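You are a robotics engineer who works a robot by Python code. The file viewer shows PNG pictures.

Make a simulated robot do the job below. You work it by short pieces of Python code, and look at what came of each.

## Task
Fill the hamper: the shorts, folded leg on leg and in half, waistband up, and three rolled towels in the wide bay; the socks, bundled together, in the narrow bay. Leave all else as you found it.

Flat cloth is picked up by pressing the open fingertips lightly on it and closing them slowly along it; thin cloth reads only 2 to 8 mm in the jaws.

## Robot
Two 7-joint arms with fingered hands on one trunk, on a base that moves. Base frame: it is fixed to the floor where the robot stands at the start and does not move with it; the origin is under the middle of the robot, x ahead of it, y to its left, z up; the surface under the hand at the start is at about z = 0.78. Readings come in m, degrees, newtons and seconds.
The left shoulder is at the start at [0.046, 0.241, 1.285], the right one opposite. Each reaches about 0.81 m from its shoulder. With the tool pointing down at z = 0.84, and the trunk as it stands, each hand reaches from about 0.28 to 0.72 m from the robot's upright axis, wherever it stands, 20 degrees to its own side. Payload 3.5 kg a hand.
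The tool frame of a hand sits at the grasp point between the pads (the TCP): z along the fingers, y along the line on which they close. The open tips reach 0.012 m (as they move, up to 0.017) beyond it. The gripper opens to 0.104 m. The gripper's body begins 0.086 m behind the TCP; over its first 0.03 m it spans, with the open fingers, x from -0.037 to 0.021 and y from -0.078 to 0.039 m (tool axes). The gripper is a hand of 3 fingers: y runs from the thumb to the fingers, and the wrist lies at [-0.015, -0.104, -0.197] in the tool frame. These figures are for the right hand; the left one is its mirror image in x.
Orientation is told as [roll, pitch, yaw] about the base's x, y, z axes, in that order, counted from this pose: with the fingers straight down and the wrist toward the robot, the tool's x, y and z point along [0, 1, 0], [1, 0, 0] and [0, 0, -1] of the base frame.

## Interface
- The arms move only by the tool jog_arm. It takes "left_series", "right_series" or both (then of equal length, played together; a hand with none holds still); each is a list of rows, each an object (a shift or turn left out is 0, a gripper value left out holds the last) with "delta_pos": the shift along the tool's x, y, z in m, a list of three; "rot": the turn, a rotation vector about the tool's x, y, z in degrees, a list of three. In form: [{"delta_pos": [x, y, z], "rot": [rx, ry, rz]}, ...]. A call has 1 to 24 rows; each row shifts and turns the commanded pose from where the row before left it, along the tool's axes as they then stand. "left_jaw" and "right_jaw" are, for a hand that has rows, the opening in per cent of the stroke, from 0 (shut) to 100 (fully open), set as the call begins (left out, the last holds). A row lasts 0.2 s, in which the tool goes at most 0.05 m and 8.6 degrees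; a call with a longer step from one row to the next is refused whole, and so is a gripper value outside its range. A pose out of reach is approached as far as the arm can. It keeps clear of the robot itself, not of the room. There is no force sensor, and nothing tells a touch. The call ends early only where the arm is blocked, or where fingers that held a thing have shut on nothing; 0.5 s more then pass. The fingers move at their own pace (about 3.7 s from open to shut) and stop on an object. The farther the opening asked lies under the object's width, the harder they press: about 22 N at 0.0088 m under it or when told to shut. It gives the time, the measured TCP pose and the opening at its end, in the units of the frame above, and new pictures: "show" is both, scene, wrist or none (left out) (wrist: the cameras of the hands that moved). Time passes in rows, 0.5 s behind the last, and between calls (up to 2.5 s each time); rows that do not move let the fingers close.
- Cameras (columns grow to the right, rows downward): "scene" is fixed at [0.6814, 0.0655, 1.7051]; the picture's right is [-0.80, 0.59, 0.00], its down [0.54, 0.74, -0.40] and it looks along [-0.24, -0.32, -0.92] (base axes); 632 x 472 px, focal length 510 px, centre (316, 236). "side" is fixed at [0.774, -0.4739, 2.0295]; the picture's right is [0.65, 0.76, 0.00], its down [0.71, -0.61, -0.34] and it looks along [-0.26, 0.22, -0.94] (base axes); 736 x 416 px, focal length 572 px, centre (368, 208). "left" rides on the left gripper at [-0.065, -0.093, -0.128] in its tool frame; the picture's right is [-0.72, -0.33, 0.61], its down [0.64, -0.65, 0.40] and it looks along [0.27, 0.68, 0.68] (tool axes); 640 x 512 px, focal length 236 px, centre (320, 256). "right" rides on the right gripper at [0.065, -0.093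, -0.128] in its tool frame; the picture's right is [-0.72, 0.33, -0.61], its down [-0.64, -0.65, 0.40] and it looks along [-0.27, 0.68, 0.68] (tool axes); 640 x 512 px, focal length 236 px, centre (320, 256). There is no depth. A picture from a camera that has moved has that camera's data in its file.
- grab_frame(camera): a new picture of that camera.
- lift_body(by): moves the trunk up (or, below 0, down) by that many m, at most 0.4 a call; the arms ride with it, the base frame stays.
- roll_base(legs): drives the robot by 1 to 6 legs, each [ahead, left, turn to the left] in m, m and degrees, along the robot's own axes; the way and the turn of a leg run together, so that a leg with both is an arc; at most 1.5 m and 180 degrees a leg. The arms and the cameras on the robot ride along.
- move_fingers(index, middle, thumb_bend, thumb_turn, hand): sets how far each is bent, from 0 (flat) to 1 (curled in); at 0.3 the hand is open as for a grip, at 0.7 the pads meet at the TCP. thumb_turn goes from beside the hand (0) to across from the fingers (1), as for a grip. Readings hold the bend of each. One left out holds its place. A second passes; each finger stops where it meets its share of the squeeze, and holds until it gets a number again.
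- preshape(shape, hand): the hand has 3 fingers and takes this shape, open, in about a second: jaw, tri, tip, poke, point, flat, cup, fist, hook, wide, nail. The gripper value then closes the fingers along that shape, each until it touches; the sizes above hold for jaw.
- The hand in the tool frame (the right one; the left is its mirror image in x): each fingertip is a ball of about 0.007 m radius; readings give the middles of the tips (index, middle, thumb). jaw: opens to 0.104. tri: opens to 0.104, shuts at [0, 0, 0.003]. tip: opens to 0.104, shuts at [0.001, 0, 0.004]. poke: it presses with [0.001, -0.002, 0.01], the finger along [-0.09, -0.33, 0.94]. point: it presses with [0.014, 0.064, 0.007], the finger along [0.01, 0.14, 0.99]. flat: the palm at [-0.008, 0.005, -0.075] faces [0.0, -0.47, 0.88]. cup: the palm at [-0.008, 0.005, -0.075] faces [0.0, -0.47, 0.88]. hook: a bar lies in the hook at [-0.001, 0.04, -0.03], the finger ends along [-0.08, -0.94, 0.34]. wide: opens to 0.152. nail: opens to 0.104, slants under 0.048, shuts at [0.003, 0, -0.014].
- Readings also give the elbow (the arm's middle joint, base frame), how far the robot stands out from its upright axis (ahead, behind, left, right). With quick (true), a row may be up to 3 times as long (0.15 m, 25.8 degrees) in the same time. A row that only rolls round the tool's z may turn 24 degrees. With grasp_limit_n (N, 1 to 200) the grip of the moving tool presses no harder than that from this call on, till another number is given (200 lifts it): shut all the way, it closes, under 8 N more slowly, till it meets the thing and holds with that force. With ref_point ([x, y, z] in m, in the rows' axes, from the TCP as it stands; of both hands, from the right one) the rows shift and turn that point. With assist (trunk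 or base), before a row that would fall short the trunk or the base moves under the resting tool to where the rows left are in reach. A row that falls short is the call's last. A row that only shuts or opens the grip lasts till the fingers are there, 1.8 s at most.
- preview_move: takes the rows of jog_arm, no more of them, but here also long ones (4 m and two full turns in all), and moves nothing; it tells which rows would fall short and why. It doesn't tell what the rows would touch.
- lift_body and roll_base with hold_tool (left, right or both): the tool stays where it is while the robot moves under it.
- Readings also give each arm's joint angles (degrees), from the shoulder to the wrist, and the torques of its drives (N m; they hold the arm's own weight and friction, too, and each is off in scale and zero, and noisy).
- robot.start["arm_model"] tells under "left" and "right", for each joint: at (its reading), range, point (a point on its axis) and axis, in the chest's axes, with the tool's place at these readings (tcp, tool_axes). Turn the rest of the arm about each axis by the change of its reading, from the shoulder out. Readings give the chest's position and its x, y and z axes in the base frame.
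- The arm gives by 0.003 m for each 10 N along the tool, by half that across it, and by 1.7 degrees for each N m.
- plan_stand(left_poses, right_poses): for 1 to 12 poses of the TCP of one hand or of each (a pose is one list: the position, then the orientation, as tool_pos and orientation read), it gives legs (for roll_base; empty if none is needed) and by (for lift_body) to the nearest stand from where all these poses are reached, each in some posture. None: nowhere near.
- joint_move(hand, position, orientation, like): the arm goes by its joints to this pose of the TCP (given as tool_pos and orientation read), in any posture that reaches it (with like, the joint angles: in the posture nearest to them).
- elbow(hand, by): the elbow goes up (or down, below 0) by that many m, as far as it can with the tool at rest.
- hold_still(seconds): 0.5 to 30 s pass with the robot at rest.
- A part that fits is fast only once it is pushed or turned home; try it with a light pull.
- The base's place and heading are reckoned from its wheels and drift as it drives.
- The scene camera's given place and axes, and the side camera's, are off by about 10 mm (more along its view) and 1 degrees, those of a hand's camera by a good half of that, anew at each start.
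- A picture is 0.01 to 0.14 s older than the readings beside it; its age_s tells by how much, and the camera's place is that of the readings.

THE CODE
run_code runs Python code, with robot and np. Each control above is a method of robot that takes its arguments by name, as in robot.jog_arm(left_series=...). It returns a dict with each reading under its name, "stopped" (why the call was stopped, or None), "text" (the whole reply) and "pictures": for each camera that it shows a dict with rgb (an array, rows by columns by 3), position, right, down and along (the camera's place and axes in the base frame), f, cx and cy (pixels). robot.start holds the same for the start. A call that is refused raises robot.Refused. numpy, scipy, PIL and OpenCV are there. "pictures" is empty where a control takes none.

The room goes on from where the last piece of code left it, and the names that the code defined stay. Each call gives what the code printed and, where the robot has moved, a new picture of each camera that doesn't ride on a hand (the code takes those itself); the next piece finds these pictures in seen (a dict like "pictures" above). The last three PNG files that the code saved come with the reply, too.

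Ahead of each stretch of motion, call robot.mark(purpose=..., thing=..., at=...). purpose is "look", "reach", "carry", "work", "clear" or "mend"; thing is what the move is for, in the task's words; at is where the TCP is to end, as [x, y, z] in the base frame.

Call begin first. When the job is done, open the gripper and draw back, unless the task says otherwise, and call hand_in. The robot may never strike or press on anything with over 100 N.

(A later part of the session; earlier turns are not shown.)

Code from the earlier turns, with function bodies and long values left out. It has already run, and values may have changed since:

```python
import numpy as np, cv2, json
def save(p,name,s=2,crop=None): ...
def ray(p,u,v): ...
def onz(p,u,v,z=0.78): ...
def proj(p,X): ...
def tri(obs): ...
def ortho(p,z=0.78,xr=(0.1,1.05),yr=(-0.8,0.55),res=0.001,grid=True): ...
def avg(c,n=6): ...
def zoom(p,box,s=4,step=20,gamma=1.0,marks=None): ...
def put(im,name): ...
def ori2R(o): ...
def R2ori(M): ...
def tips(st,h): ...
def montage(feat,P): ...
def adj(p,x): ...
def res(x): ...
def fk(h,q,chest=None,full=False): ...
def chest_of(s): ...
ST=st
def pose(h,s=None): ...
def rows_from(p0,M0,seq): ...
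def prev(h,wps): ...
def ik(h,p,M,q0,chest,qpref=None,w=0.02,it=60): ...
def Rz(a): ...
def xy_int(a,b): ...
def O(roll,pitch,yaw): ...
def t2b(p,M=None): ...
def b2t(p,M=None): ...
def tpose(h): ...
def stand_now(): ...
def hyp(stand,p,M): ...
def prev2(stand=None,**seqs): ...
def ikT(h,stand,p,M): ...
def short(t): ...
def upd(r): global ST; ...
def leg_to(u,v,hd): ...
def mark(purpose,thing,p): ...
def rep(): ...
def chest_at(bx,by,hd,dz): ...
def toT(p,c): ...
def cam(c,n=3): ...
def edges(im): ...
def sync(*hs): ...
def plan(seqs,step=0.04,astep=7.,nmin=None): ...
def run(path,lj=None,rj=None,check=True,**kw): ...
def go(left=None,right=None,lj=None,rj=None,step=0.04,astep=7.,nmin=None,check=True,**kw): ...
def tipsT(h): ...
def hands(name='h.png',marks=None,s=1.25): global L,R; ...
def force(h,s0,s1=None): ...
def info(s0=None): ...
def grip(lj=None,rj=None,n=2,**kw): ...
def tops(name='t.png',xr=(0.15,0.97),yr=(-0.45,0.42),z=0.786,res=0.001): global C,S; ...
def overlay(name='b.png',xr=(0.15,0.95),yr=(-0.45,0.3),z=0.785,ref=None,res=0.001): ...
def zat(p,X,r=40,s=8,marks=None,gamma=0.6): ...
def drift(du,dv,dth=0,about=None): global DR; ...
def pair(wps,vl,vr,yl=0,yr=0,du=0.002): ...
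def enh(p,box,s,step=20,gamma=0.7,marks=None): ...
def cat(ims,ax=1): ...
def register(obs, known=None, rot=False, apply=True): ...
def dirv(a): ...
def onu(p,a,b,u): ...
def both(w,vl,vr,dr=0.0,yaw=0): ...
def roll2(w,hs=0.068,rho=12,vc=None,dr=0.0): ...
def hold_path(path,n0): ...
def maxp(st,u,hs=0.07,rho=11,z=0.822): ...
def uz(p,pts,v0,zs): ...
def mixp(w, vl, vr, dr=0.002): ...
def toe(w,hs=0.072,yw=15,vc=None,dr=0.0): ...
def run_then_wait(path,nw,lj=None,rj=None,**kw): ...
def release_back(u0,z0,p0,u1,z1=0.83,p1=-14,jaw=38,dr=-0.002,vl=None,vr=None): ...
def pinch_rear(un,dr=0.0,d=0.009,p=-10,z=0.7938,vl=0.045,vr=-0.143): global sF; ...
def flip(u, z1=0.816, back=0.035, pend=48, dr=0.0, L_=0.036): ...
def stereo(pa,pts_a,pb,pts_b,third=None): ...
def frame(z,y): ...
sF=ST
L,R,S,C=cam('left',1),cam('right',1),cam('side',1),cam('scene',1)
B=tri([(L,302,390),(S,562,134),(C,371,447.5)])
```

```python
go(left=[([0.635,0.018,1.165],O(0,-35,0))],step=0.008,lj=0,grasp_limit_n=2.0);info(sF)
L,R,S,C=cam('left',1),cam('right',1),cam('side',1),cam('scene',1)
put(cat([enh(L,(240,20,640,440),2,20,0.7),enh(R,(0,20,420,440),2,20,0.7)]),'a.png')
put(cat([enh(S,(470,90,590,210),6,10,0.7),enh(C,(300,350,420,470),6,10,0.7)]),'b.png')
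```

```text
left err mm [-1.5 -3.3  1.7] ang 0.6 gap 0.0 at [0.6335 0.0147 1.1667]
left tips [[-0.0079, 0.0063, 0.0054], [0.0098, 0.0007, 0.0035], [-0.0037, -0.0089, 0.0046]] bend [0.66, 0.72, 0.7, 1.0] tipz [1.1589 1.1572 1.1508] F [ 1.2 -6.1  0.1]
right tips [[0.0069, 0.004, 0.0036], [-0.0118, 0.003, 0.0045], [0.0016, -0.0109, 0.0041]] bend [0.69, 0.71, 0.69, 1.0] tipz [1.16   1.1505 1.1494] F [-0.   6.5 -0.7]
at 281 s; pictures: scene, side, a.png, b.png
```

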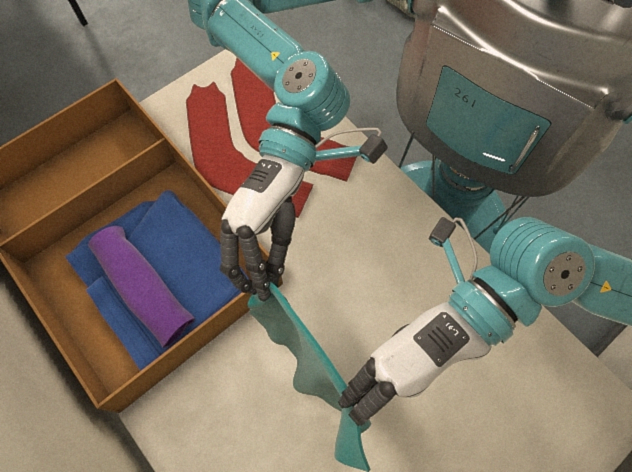

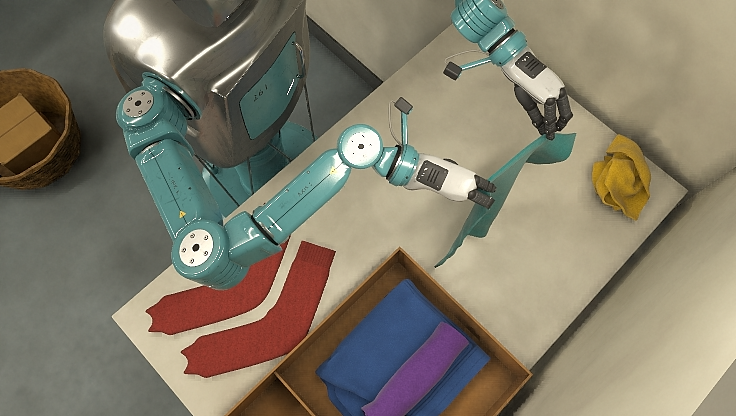

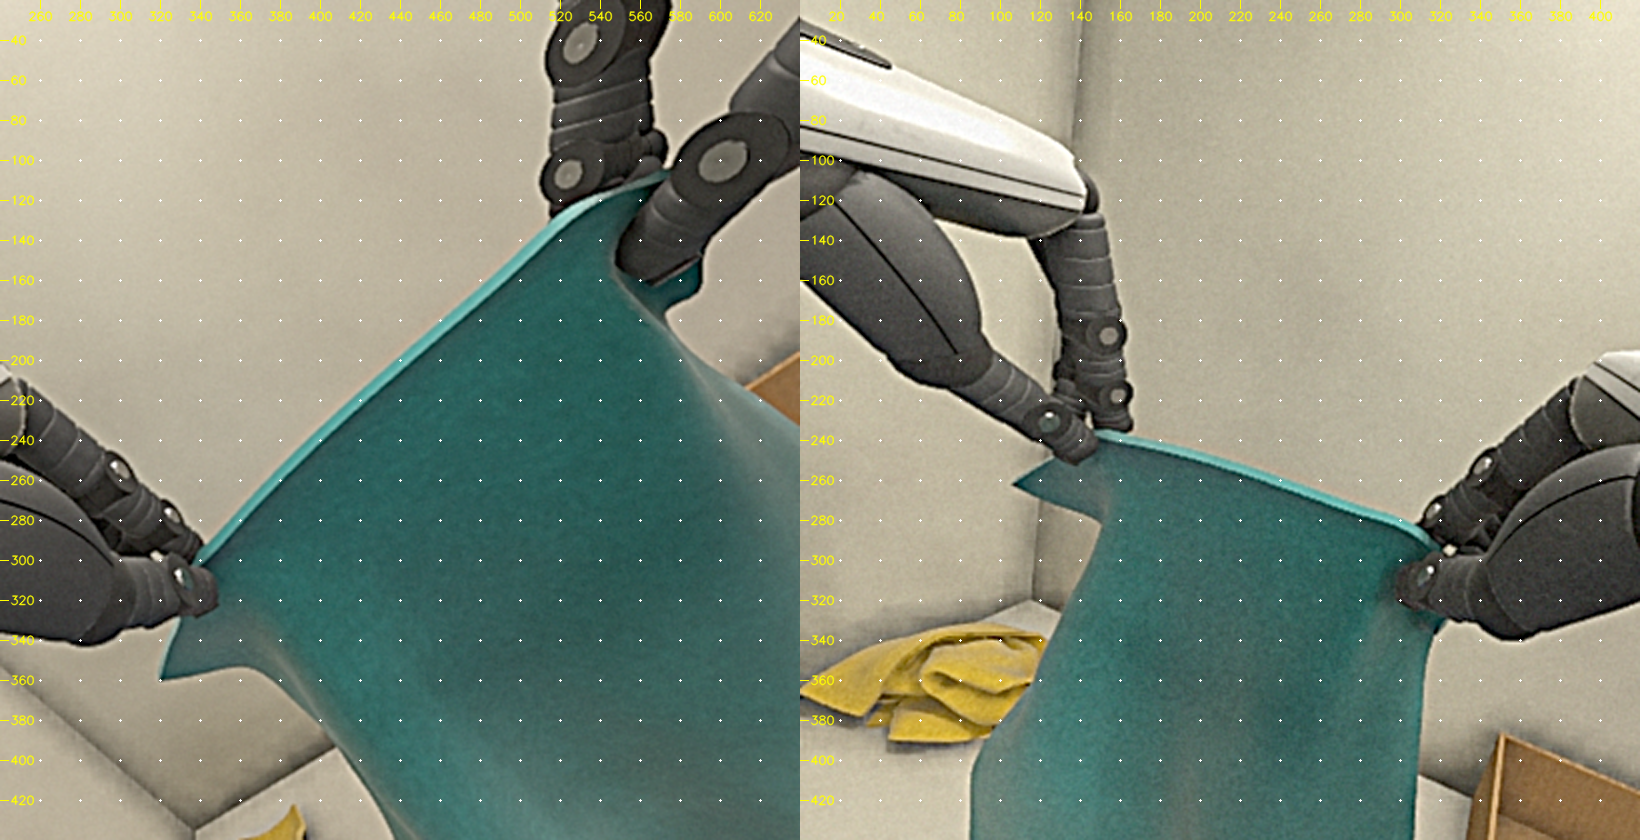

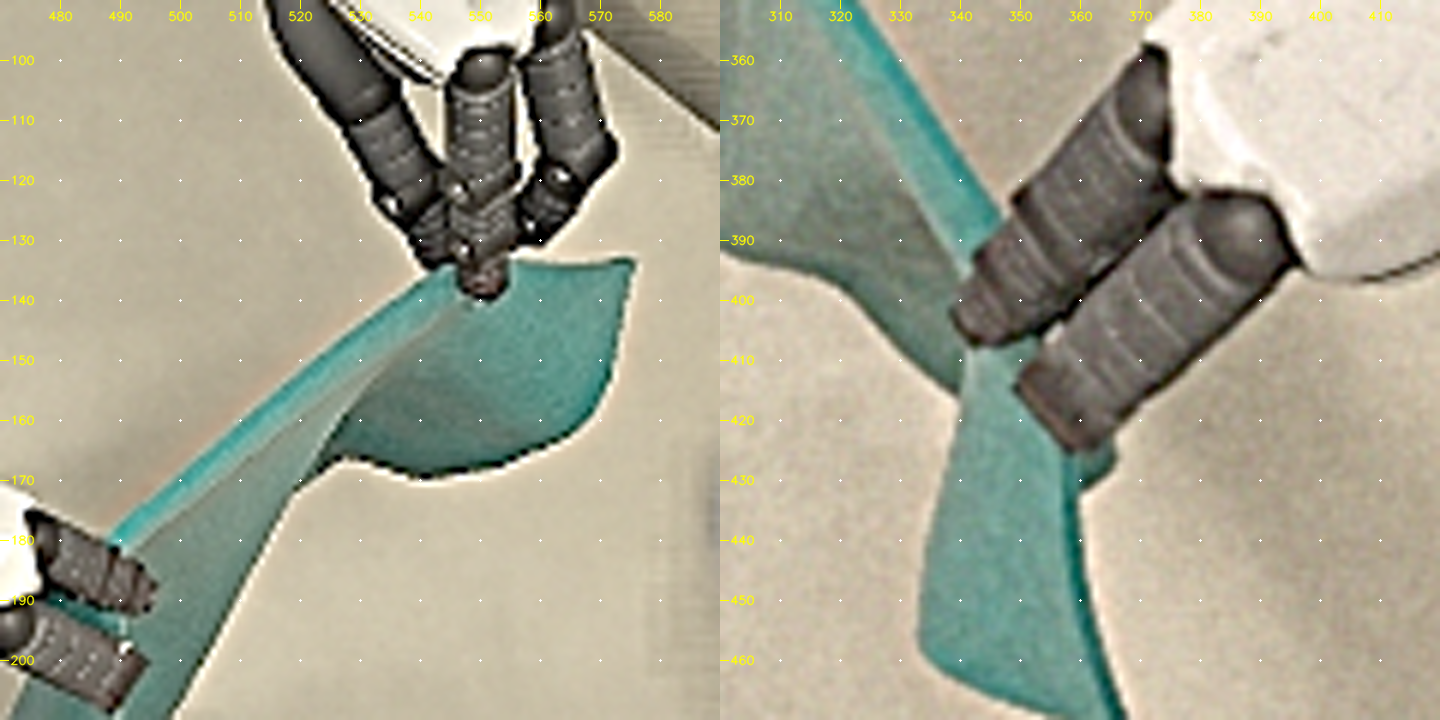

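```python
mark('work','teal towel',[0.39,-0.06,0.84])
def lr(w,vl,vr,rl=0,rr=0):
    return dict(left=[([u,vl,z],O(rl,p,0)) for u,z,p in w],right=[([u,vr,z],O(rr,p,0)) for u,z,p in w])
go(left=[([0.636,0.008,1.165],O(0,-35,0))],step=0.006,lj=0,grasp_limit_n=5.0)
go(**lr([(0.675,1.152,-33),(0.682,1.125,-31),(0.65,1.085,-28),(0.57,1.005,-21),(0.47,0.91,-11),(0.385,0.835,-3)],0.012,-0.139,0,19),step=[0.012,0.012,0.022,0.032,0.032,0.025])
info();rep()
hands('h.png');tops('t.png',xr=(0.25,0.75),yr=(-0.3,0.2),res=0.0007)
```

```text
left err mm [-0.8  0.2  0.5] ang 0.2 gap 0.0 at [0.6352 0.0082 1.1655]
left err mm [-0.1  0.9  0.9] ang 0.4 gap 0.0 at [0.3849 0.0129 0.8359]
right err mm [-1.   1.1  0. ] ang 0.3 gap 0.0 at [ 0.384  -0.1379  0.835 ]
left tips [[-0.0067, 0.0038, 0.005], [0.0095, -0.001, 0.0028], [-0.002, -0.0093, 0.0046]] bend [0.68, 0.72, 0.7, 1.0] tipz [0.8241 0.826  0.8238] F 
right tips [[0.0064, 0.0035, 0.0039], [-0.0118, 0.003, 0.0045], [0.0011, -0.011, 0.0038]] bend [0.7, 0.71, 0.69, 1.0] tipz [0.8266 0.82   0.8242] F 
left [0.3849 0.0129 0.8359] [-0.2 -3.2  0.3] gap 0.0 q [74.2, 50.9, -83.0, 133.8, 30.2, -76.6, 71.7] elbow [0.14 0.28 1.03]
right [ 0.384  -0.1379  0.835 ] [19.2 -3.2 -0. ] gap 0.0 q [83.6, 20.6, -101.0, 130.6, 23.3, -98.4, 129.8] elbow [ 0.41 -0.46  1.03]
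stand [-0.022 -0.233 14.055 -0.157] t 287.2
at 287 s; pictures: scene, side, h.png, t.png
```

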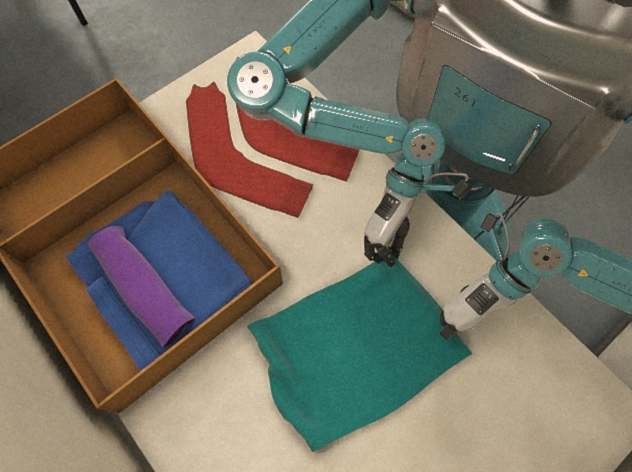

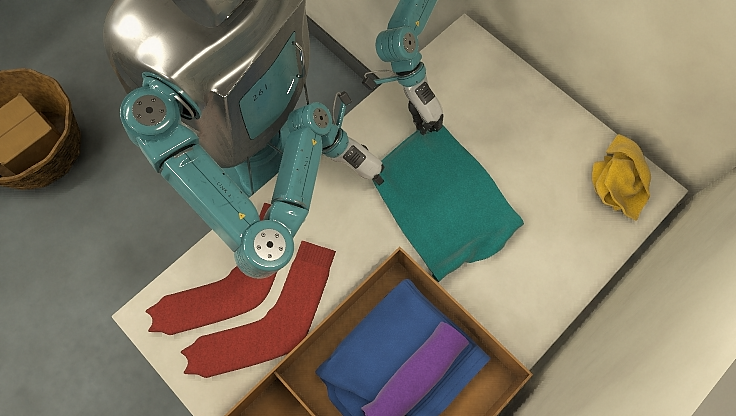

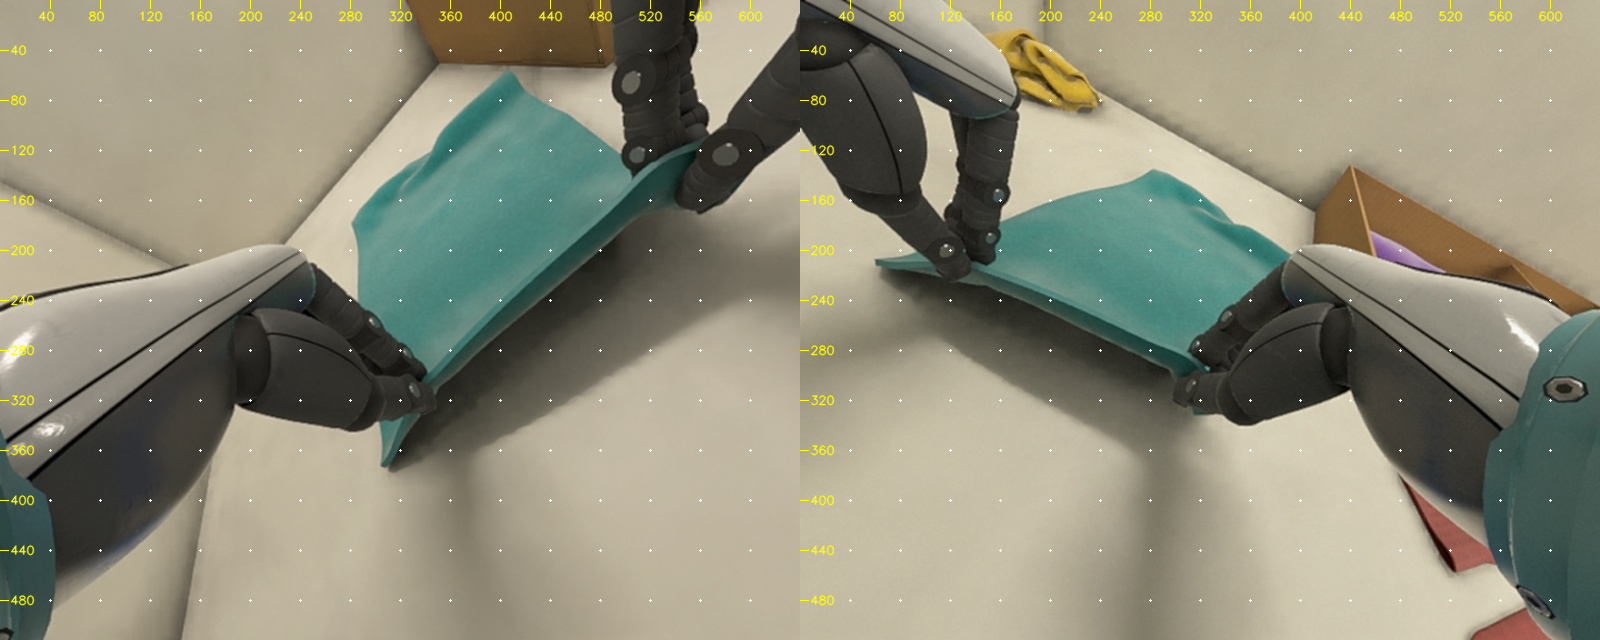

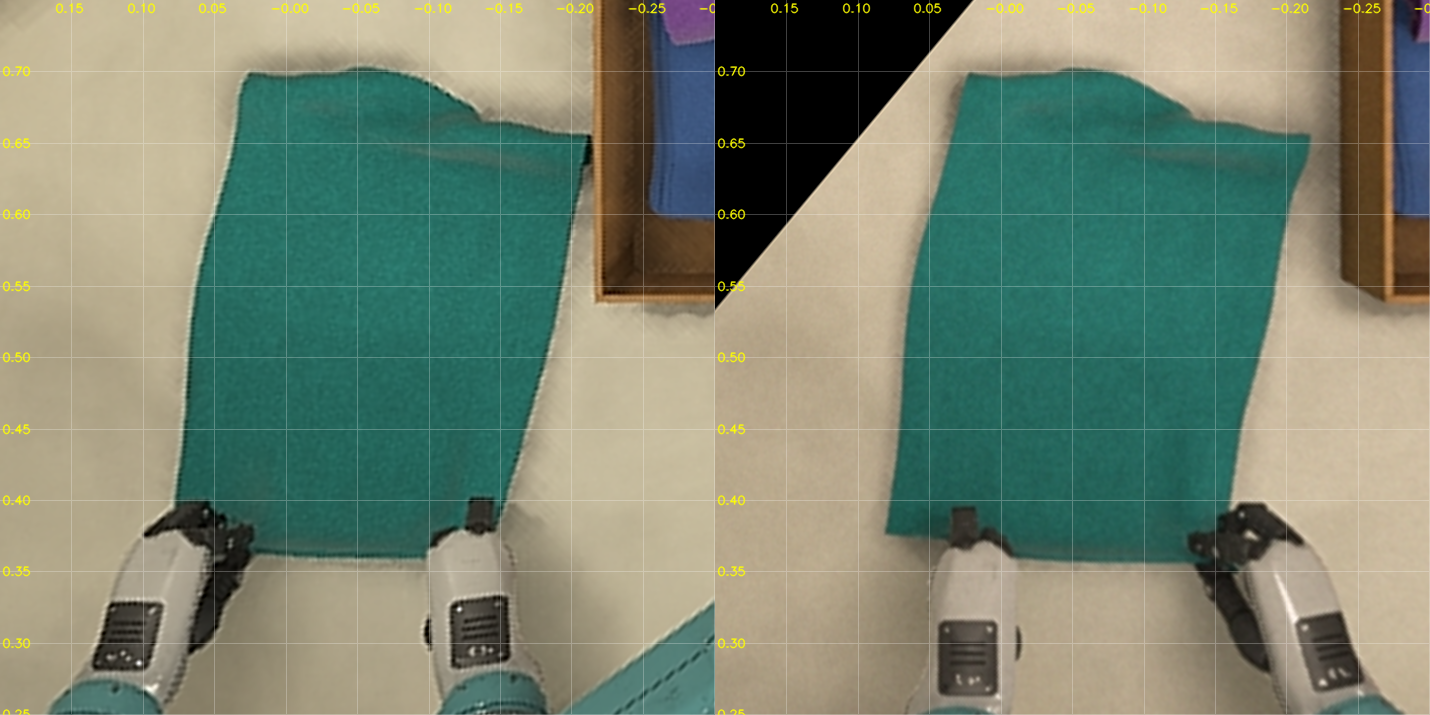

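```python
mark('work','teal towel',[0.315,-0.04,0.862])
go(**lr([(0.35,0.845,3),(0.315,0.862,10)],0.03,-0.121,0,19),step=0.018)
info();rep()
hands('h.png');tops('t.png',xr=(0.25,0.75),yr=(-0.3,0.2),res=0.0007)
```

```text
left err mm [-0.5  0.7  0.4] ang 0.3 gap 0.0 at [0.3145 0.0307 0.8624]
right err mm [-0.9  0.2 -0. ] ang 0.3 gap 0.0 at [ 0.3141 -0.1208  0.862 ]
left tips [[-0.0067, 0.0038, 0.005], [0.0095, -0.001, 0.0028], [-0.002, -0.0093, 0.0046]] bend [0.68, 0.72, 0.7, 1.0] tipz [0.8498 0.8528 0.8524] F 
right tips [[0.0064, 0.0035, 0.0039], [-0.0116, 0.0023, 0.0035], [0.0011, -0.011, 0.0038]] bend [0.7, 0.71, 0.69, 1.0] tipz [0.8528 0.8477 0.8537] F 
left [0.3145 0.0307 0.8624] [0.1 9.7 0.1] gap 0.0 q [80.7, 57.6, -80.6, 141.7, 51.3, -83.6, 69.2] elbow [0.12 0.29 1.06]
right [ 0.3141 -0.1208  0.862 ] [18.8  9.8  0.2] gap 0.0 q [81.7, 13.9, -90.8, 133.4, 40.0, -104.7, 133.3] elbow [ 0.41 -0.42  1.02]
stand [-0.022 -0.233 14.055 -0.157] t 288.8
at 289 s; pictures: scene, side, h.png, t.png
```

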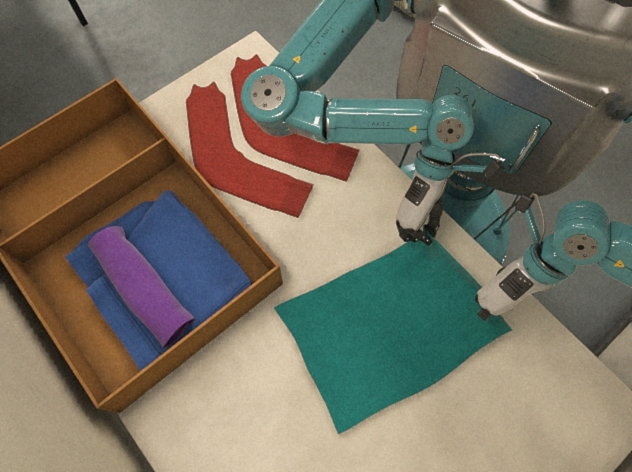

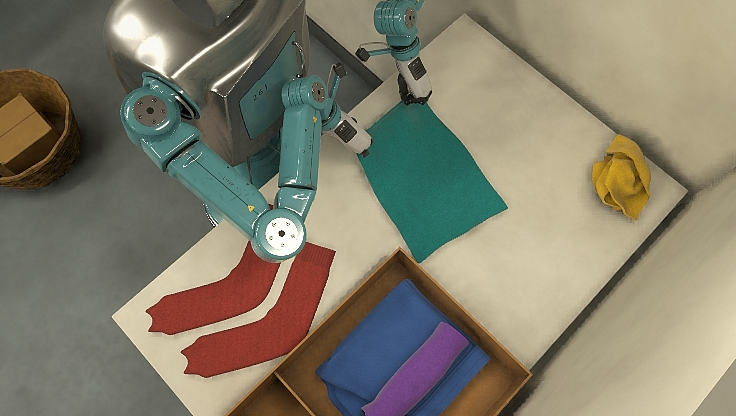

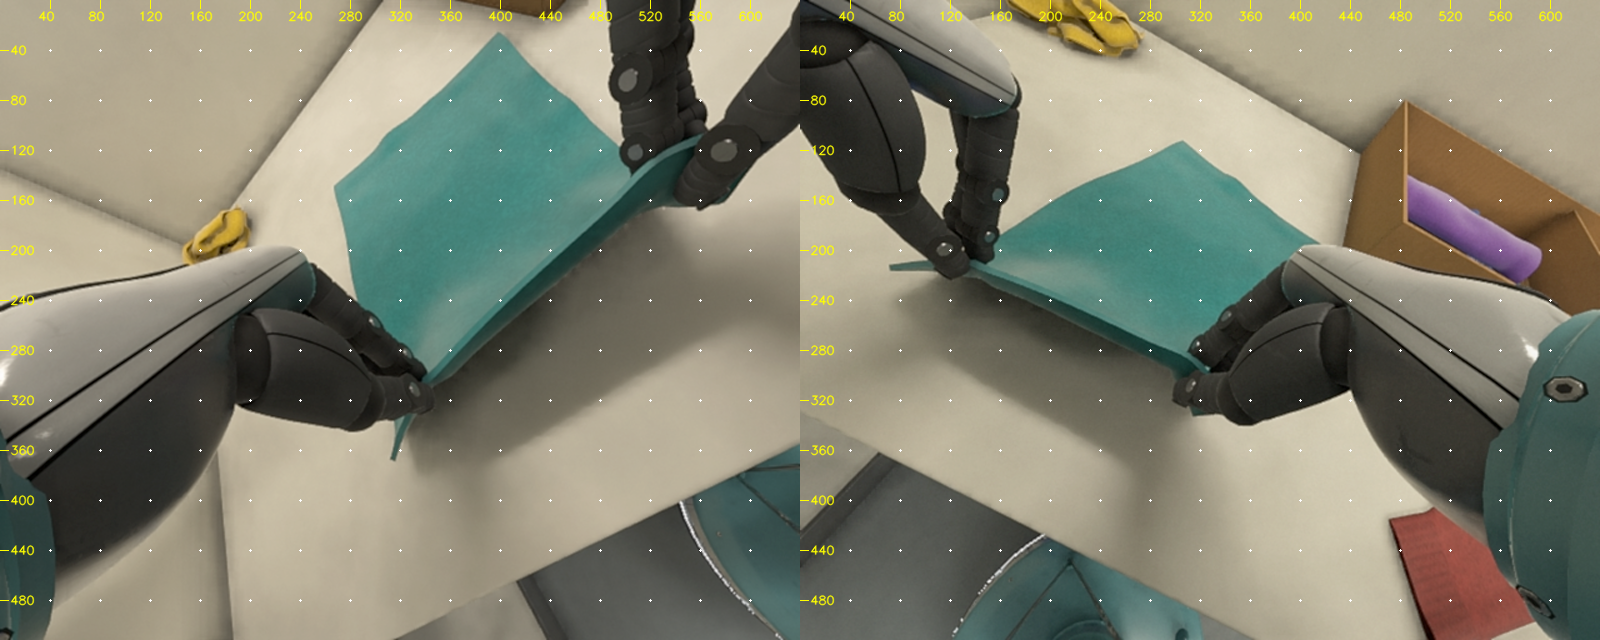

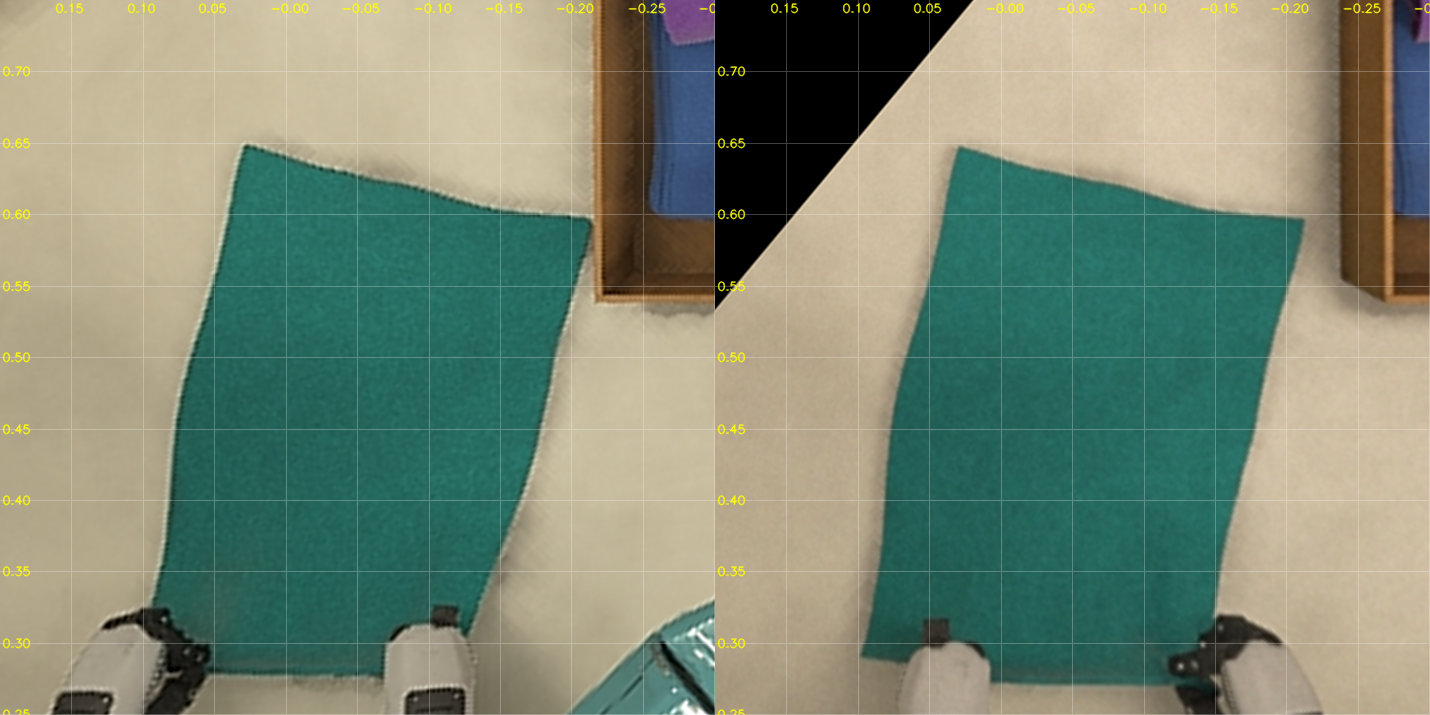

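```python
mark('reach','teal towel',[0.582,-0.085,0.792])
gl=np.array([0.603,0.0095]);gr=np.array([0.5615,-0.1776]);Y=-11.7
p=plan(dict(left=[([0.315,0.03,0.872],O(0,10,0)),([0.36,0.028,0.885],O(0,6,-2)),([*gl,0.83],O(0,-2,Y))],
 right=[([0.315,-0.123,0.872],O(18,10,0)),([0.355,-0.14,0.885],O(12,6,-2)),([*gr,0.83],O(0,-2,Y))]),step=[0.004,0.025,0.04])
run(hold_path(p,1),40,40,grasp_limit_n=200)
hands('h.png');overlay('b.png',xr=(0.45,0.72),yr=(-0.28,0.1),ref=C,res=0.0005)
```

```text
left err mm [ 0.1  1.3 -0. ] ang 0.1 gap 0.0413 at [0.6031 0.0108 0.83  ]
right err mm [-0.4  0.5 -0. ] ang 0.2 gap 0.0392 at [ 0.5611 -0.1771  0.83  ]
at 293 s; pictures: scene, side, h.png, b.png
```

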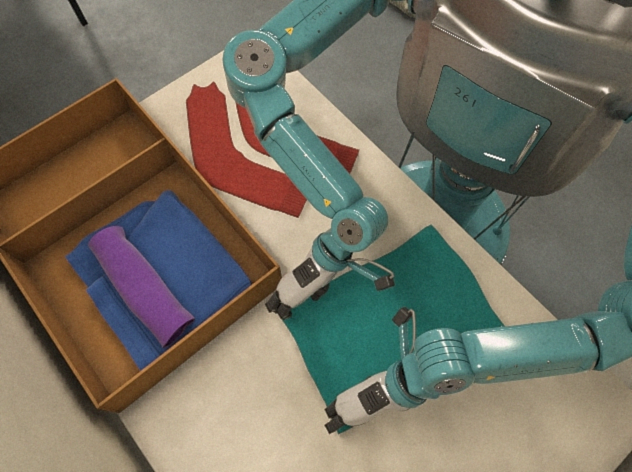

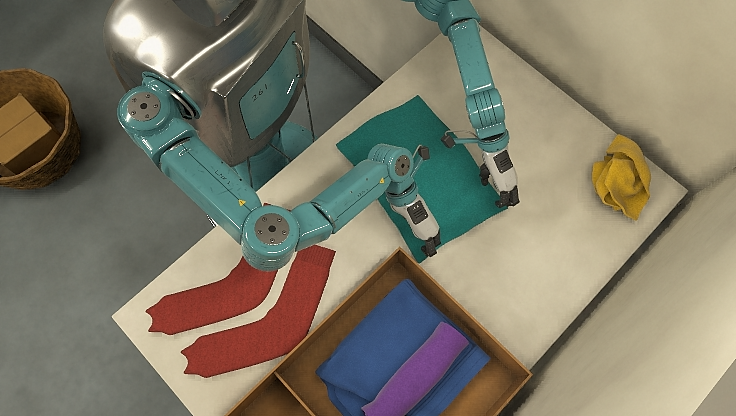

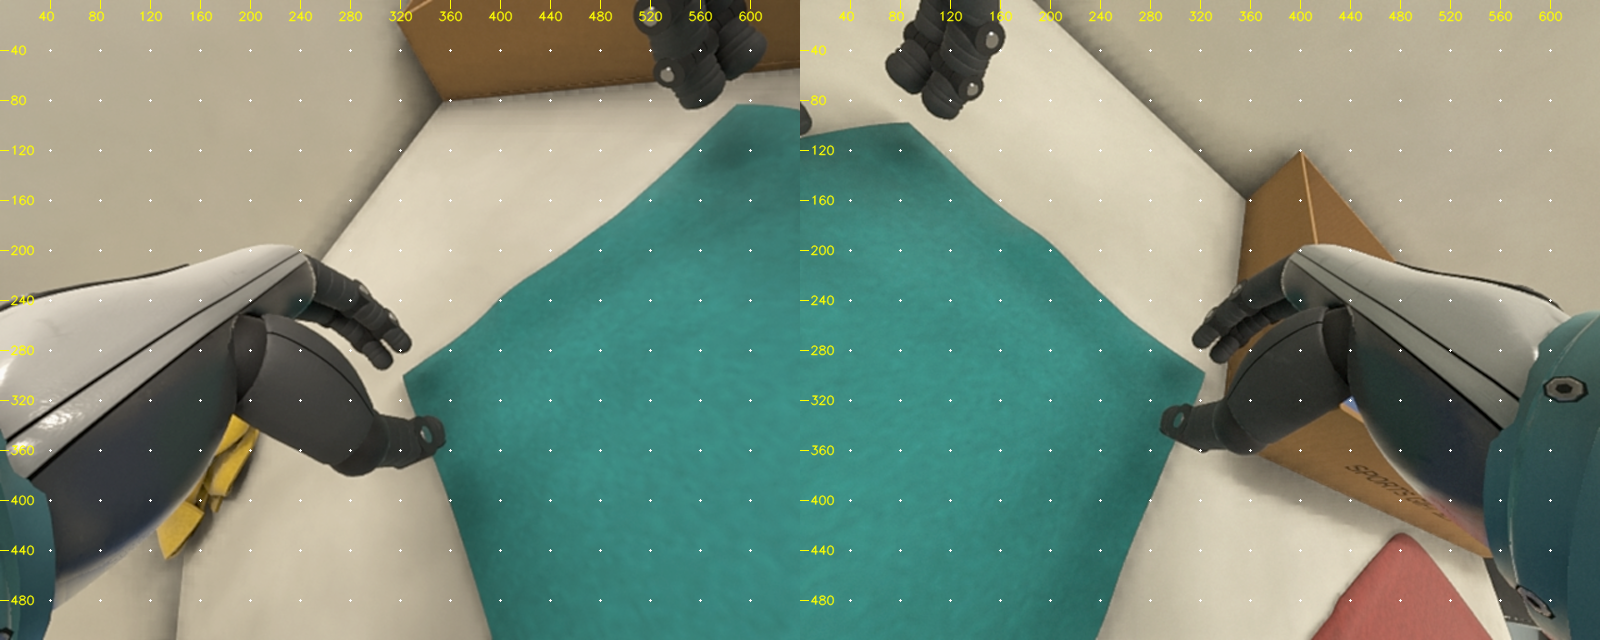

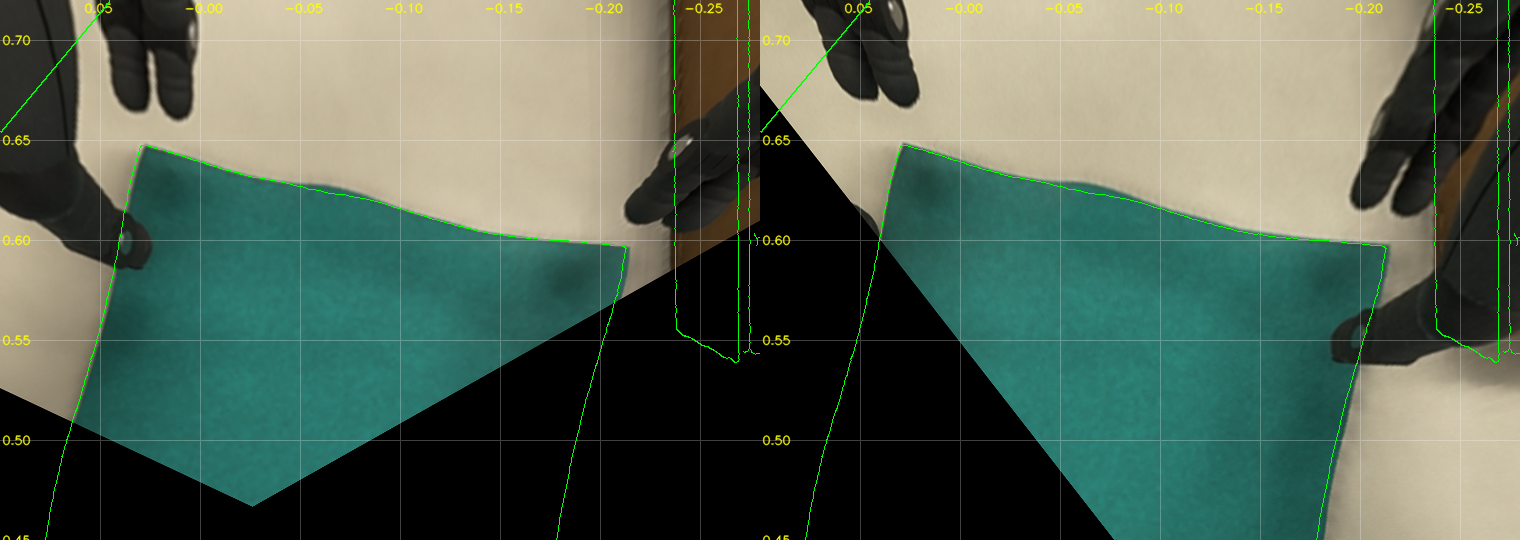

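```python
sF=ST
go(left=[([*gl,0.80],O(0,-2,Y)),([*gl,0.7918],O(0,-2,Y))],right=[([*gr,0.80],O(0,-2,Y)),([*gr,0.7918],O(0,-2,Y))],step=[0.02,0.006])
grip(0,0,n=1);info(sF)
hands('a.png')
def held(h):
    t=np.array(ST[h+'_fingertips']);return t[:2,1].mean()-t[2,1]
print(held('left'),held('right'))
sp=np.linalg.norm(gl-gr)+0.004;VL,VR=-0.05+sp/2,-0.05-sp/2;print(VL,VR)
if min(held('left'),held('right'))>0.011:
    mark('work','teal towel',[0.69,-0.05,1.112])
    a=both([(0.63,0.95,-15),(0.668,1.05,-27),(0.685,1.09,-31),(0.69,1.112,-32)],VL,VR)
    go(left=[([gl[0],gl[1]+0.006,0.83],O(0,-4,Y+1))]+a['left'],right=[([gr[0]+0.003,gr[1]+0.003,0.83],O(0,-4,Y+1))]+a['right'],step=[0.02,0.035,0.035,0.018,0.009])
    hands('h.png')
```

```text
left err mm [-0.5  1.2  2.9] ang 0.2 gap 0.0415 at [0.6025 0.0107 0.7947]
right err mm [-1.   1.2  3.2] ang 0.3 gap 0.0394 at [ 0.5605 -0.1764  0.795 ]
gaps 0.0 0.0 dt 3.0 z 0.7957 0.7949
left tips [[-0.0063, 0.0023, 0.0043], [0.01, 0.0027, 0.0038], [-0.0008, -0.0139, 0.0023]] bend [0.7, 0.71, 0.67, 1.0] tipz [0.7845 0.785  0.7858] F [ 1.8 -0.5  2.7]
right tips [[0.006, 0.0027, 0.0045], [-0.0097, 0.0025, 0.0029], [0.0004, -0.0132, 0.0036]] bend [0.7, 0.71, 0.68, 1.0] tipz [0.7835 0.785  0.7838] F [-0.9  0.9  5.5]
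0.016399999999999998 0.0158
0.04782361399989045 -0.14782361399989047
left err mm [-0.2  1.3  2. ] ang 0.2 gap 0.0 at [0.6898 0.0492 1.114 ]
right err mm [-0.6  1.6  0.7] ang 0.4 gap 0.0 at [ 0.6894 -0.1462  1.1127]
at 301 s; pictures: scene, side, a.png, h.png
```

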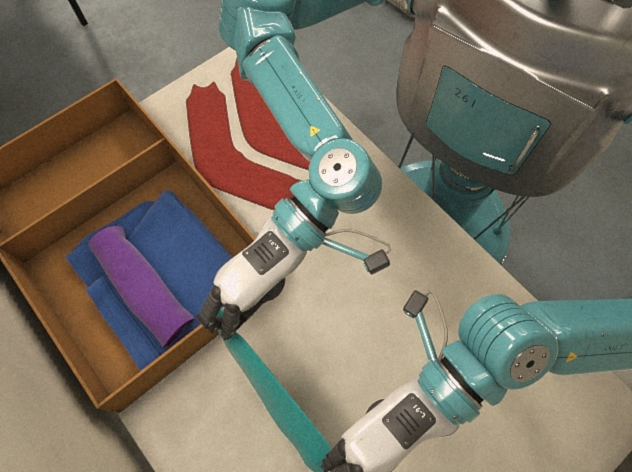

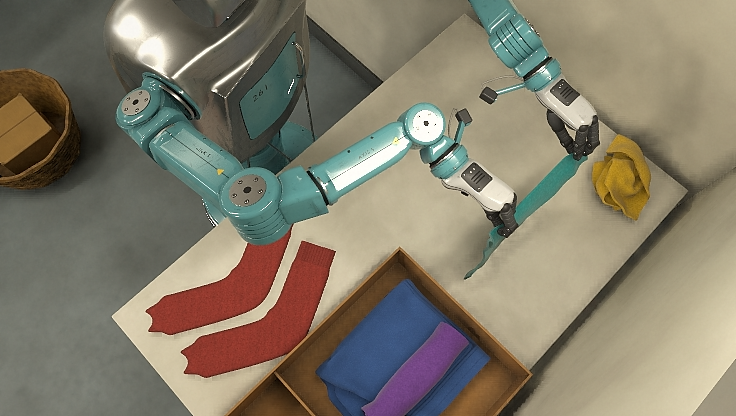

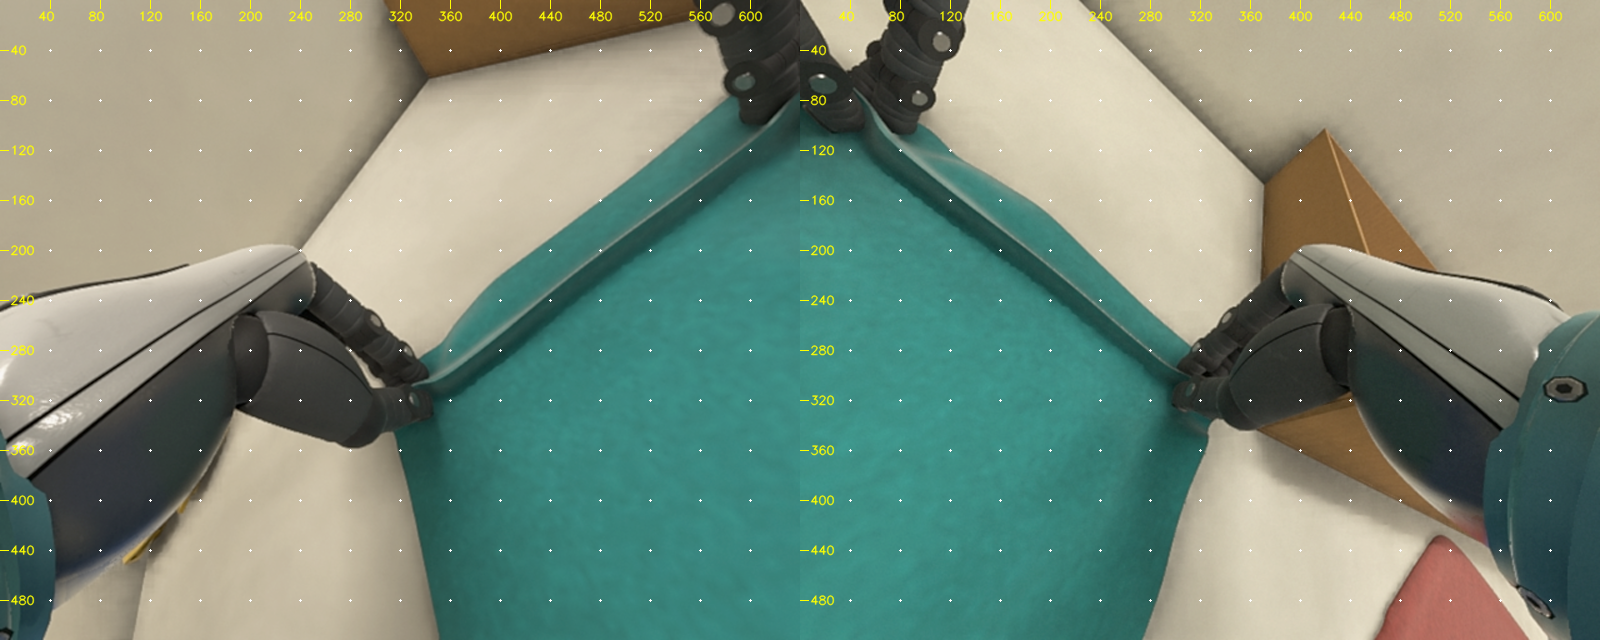

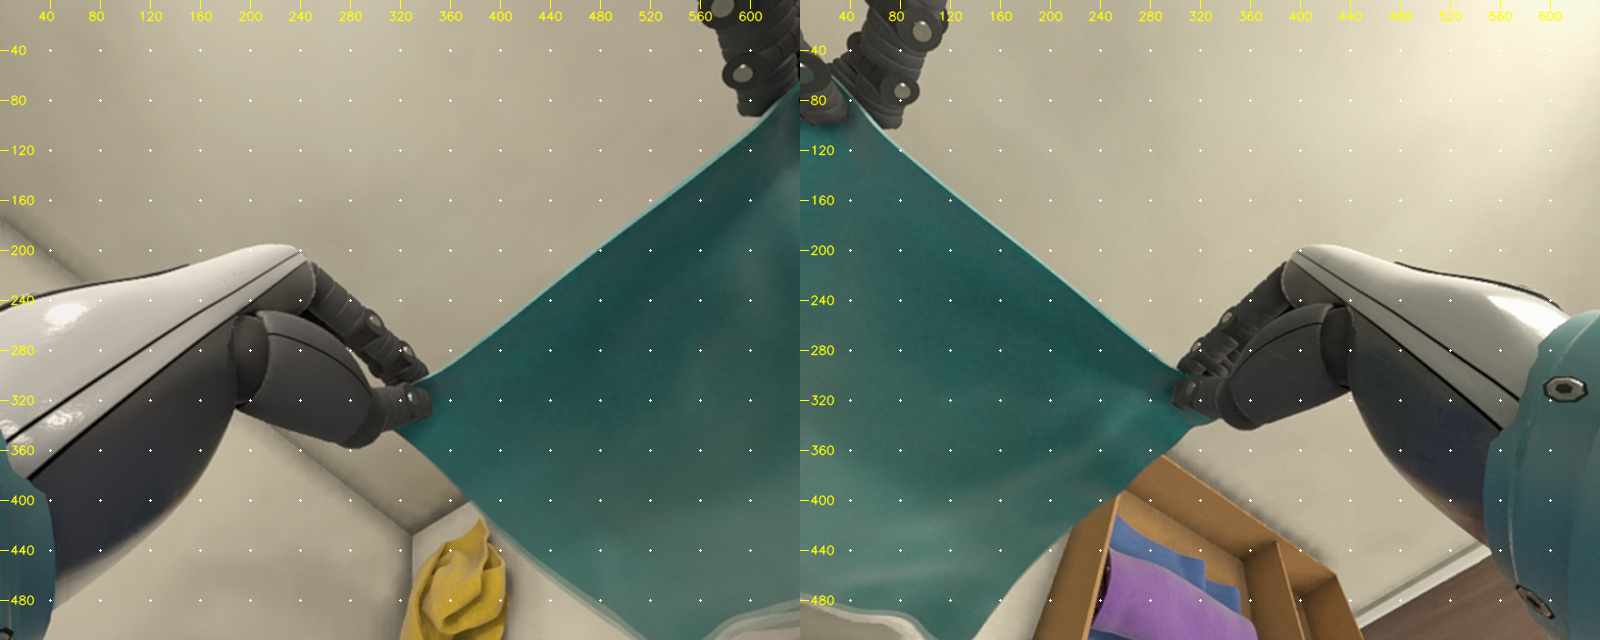

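```python
mark('work','teal towel',[0.412,-0.05,0.826])
go(**both([(0.675,1.095,-31),(0.63,1.06,-28),(0.535,0.975,-20),(0.44,0.885,-9),(0.398,0.843,2)],VL,VR),step=[0.02,0.03,0.035,0.035,0.025])
tops('a.png',xr=(0.25,0.75),yr=(-0.3,0.2),res=0.0007)
go(**both([(0.402,0.838,30),(0.412,0.826,68)],VL+0.001,VR-0.001),astep=8)
hands('h.png');S,C=cam('side'),cam('scene')
put(cat([enh(S,(340,90,520,250),4),enh(C,(310,230,490,390),4)]),'b.png')
```

```text
left err mm [0.4 0.9 1. ] ang 0.3 gap 0.0 at [0.3984 0.0488 0.844 ]
right err mm [-1.4  0.5  0.3] ang 0.3 gap 0.0 at [ 0.3966 -0.1473  0.8433]
left err mm [-0.   0.5  0.8] ang 0.5 gap 0.0 at [0.412  0.0493 0.8268]
right err mm [-2.3  1.9  0.5] ang 0.2 gap 0.0 at [ 0.4097 -0.147   0.8265]
at 308 s; pictures: scene, side, a.png, h.png, b.png
```

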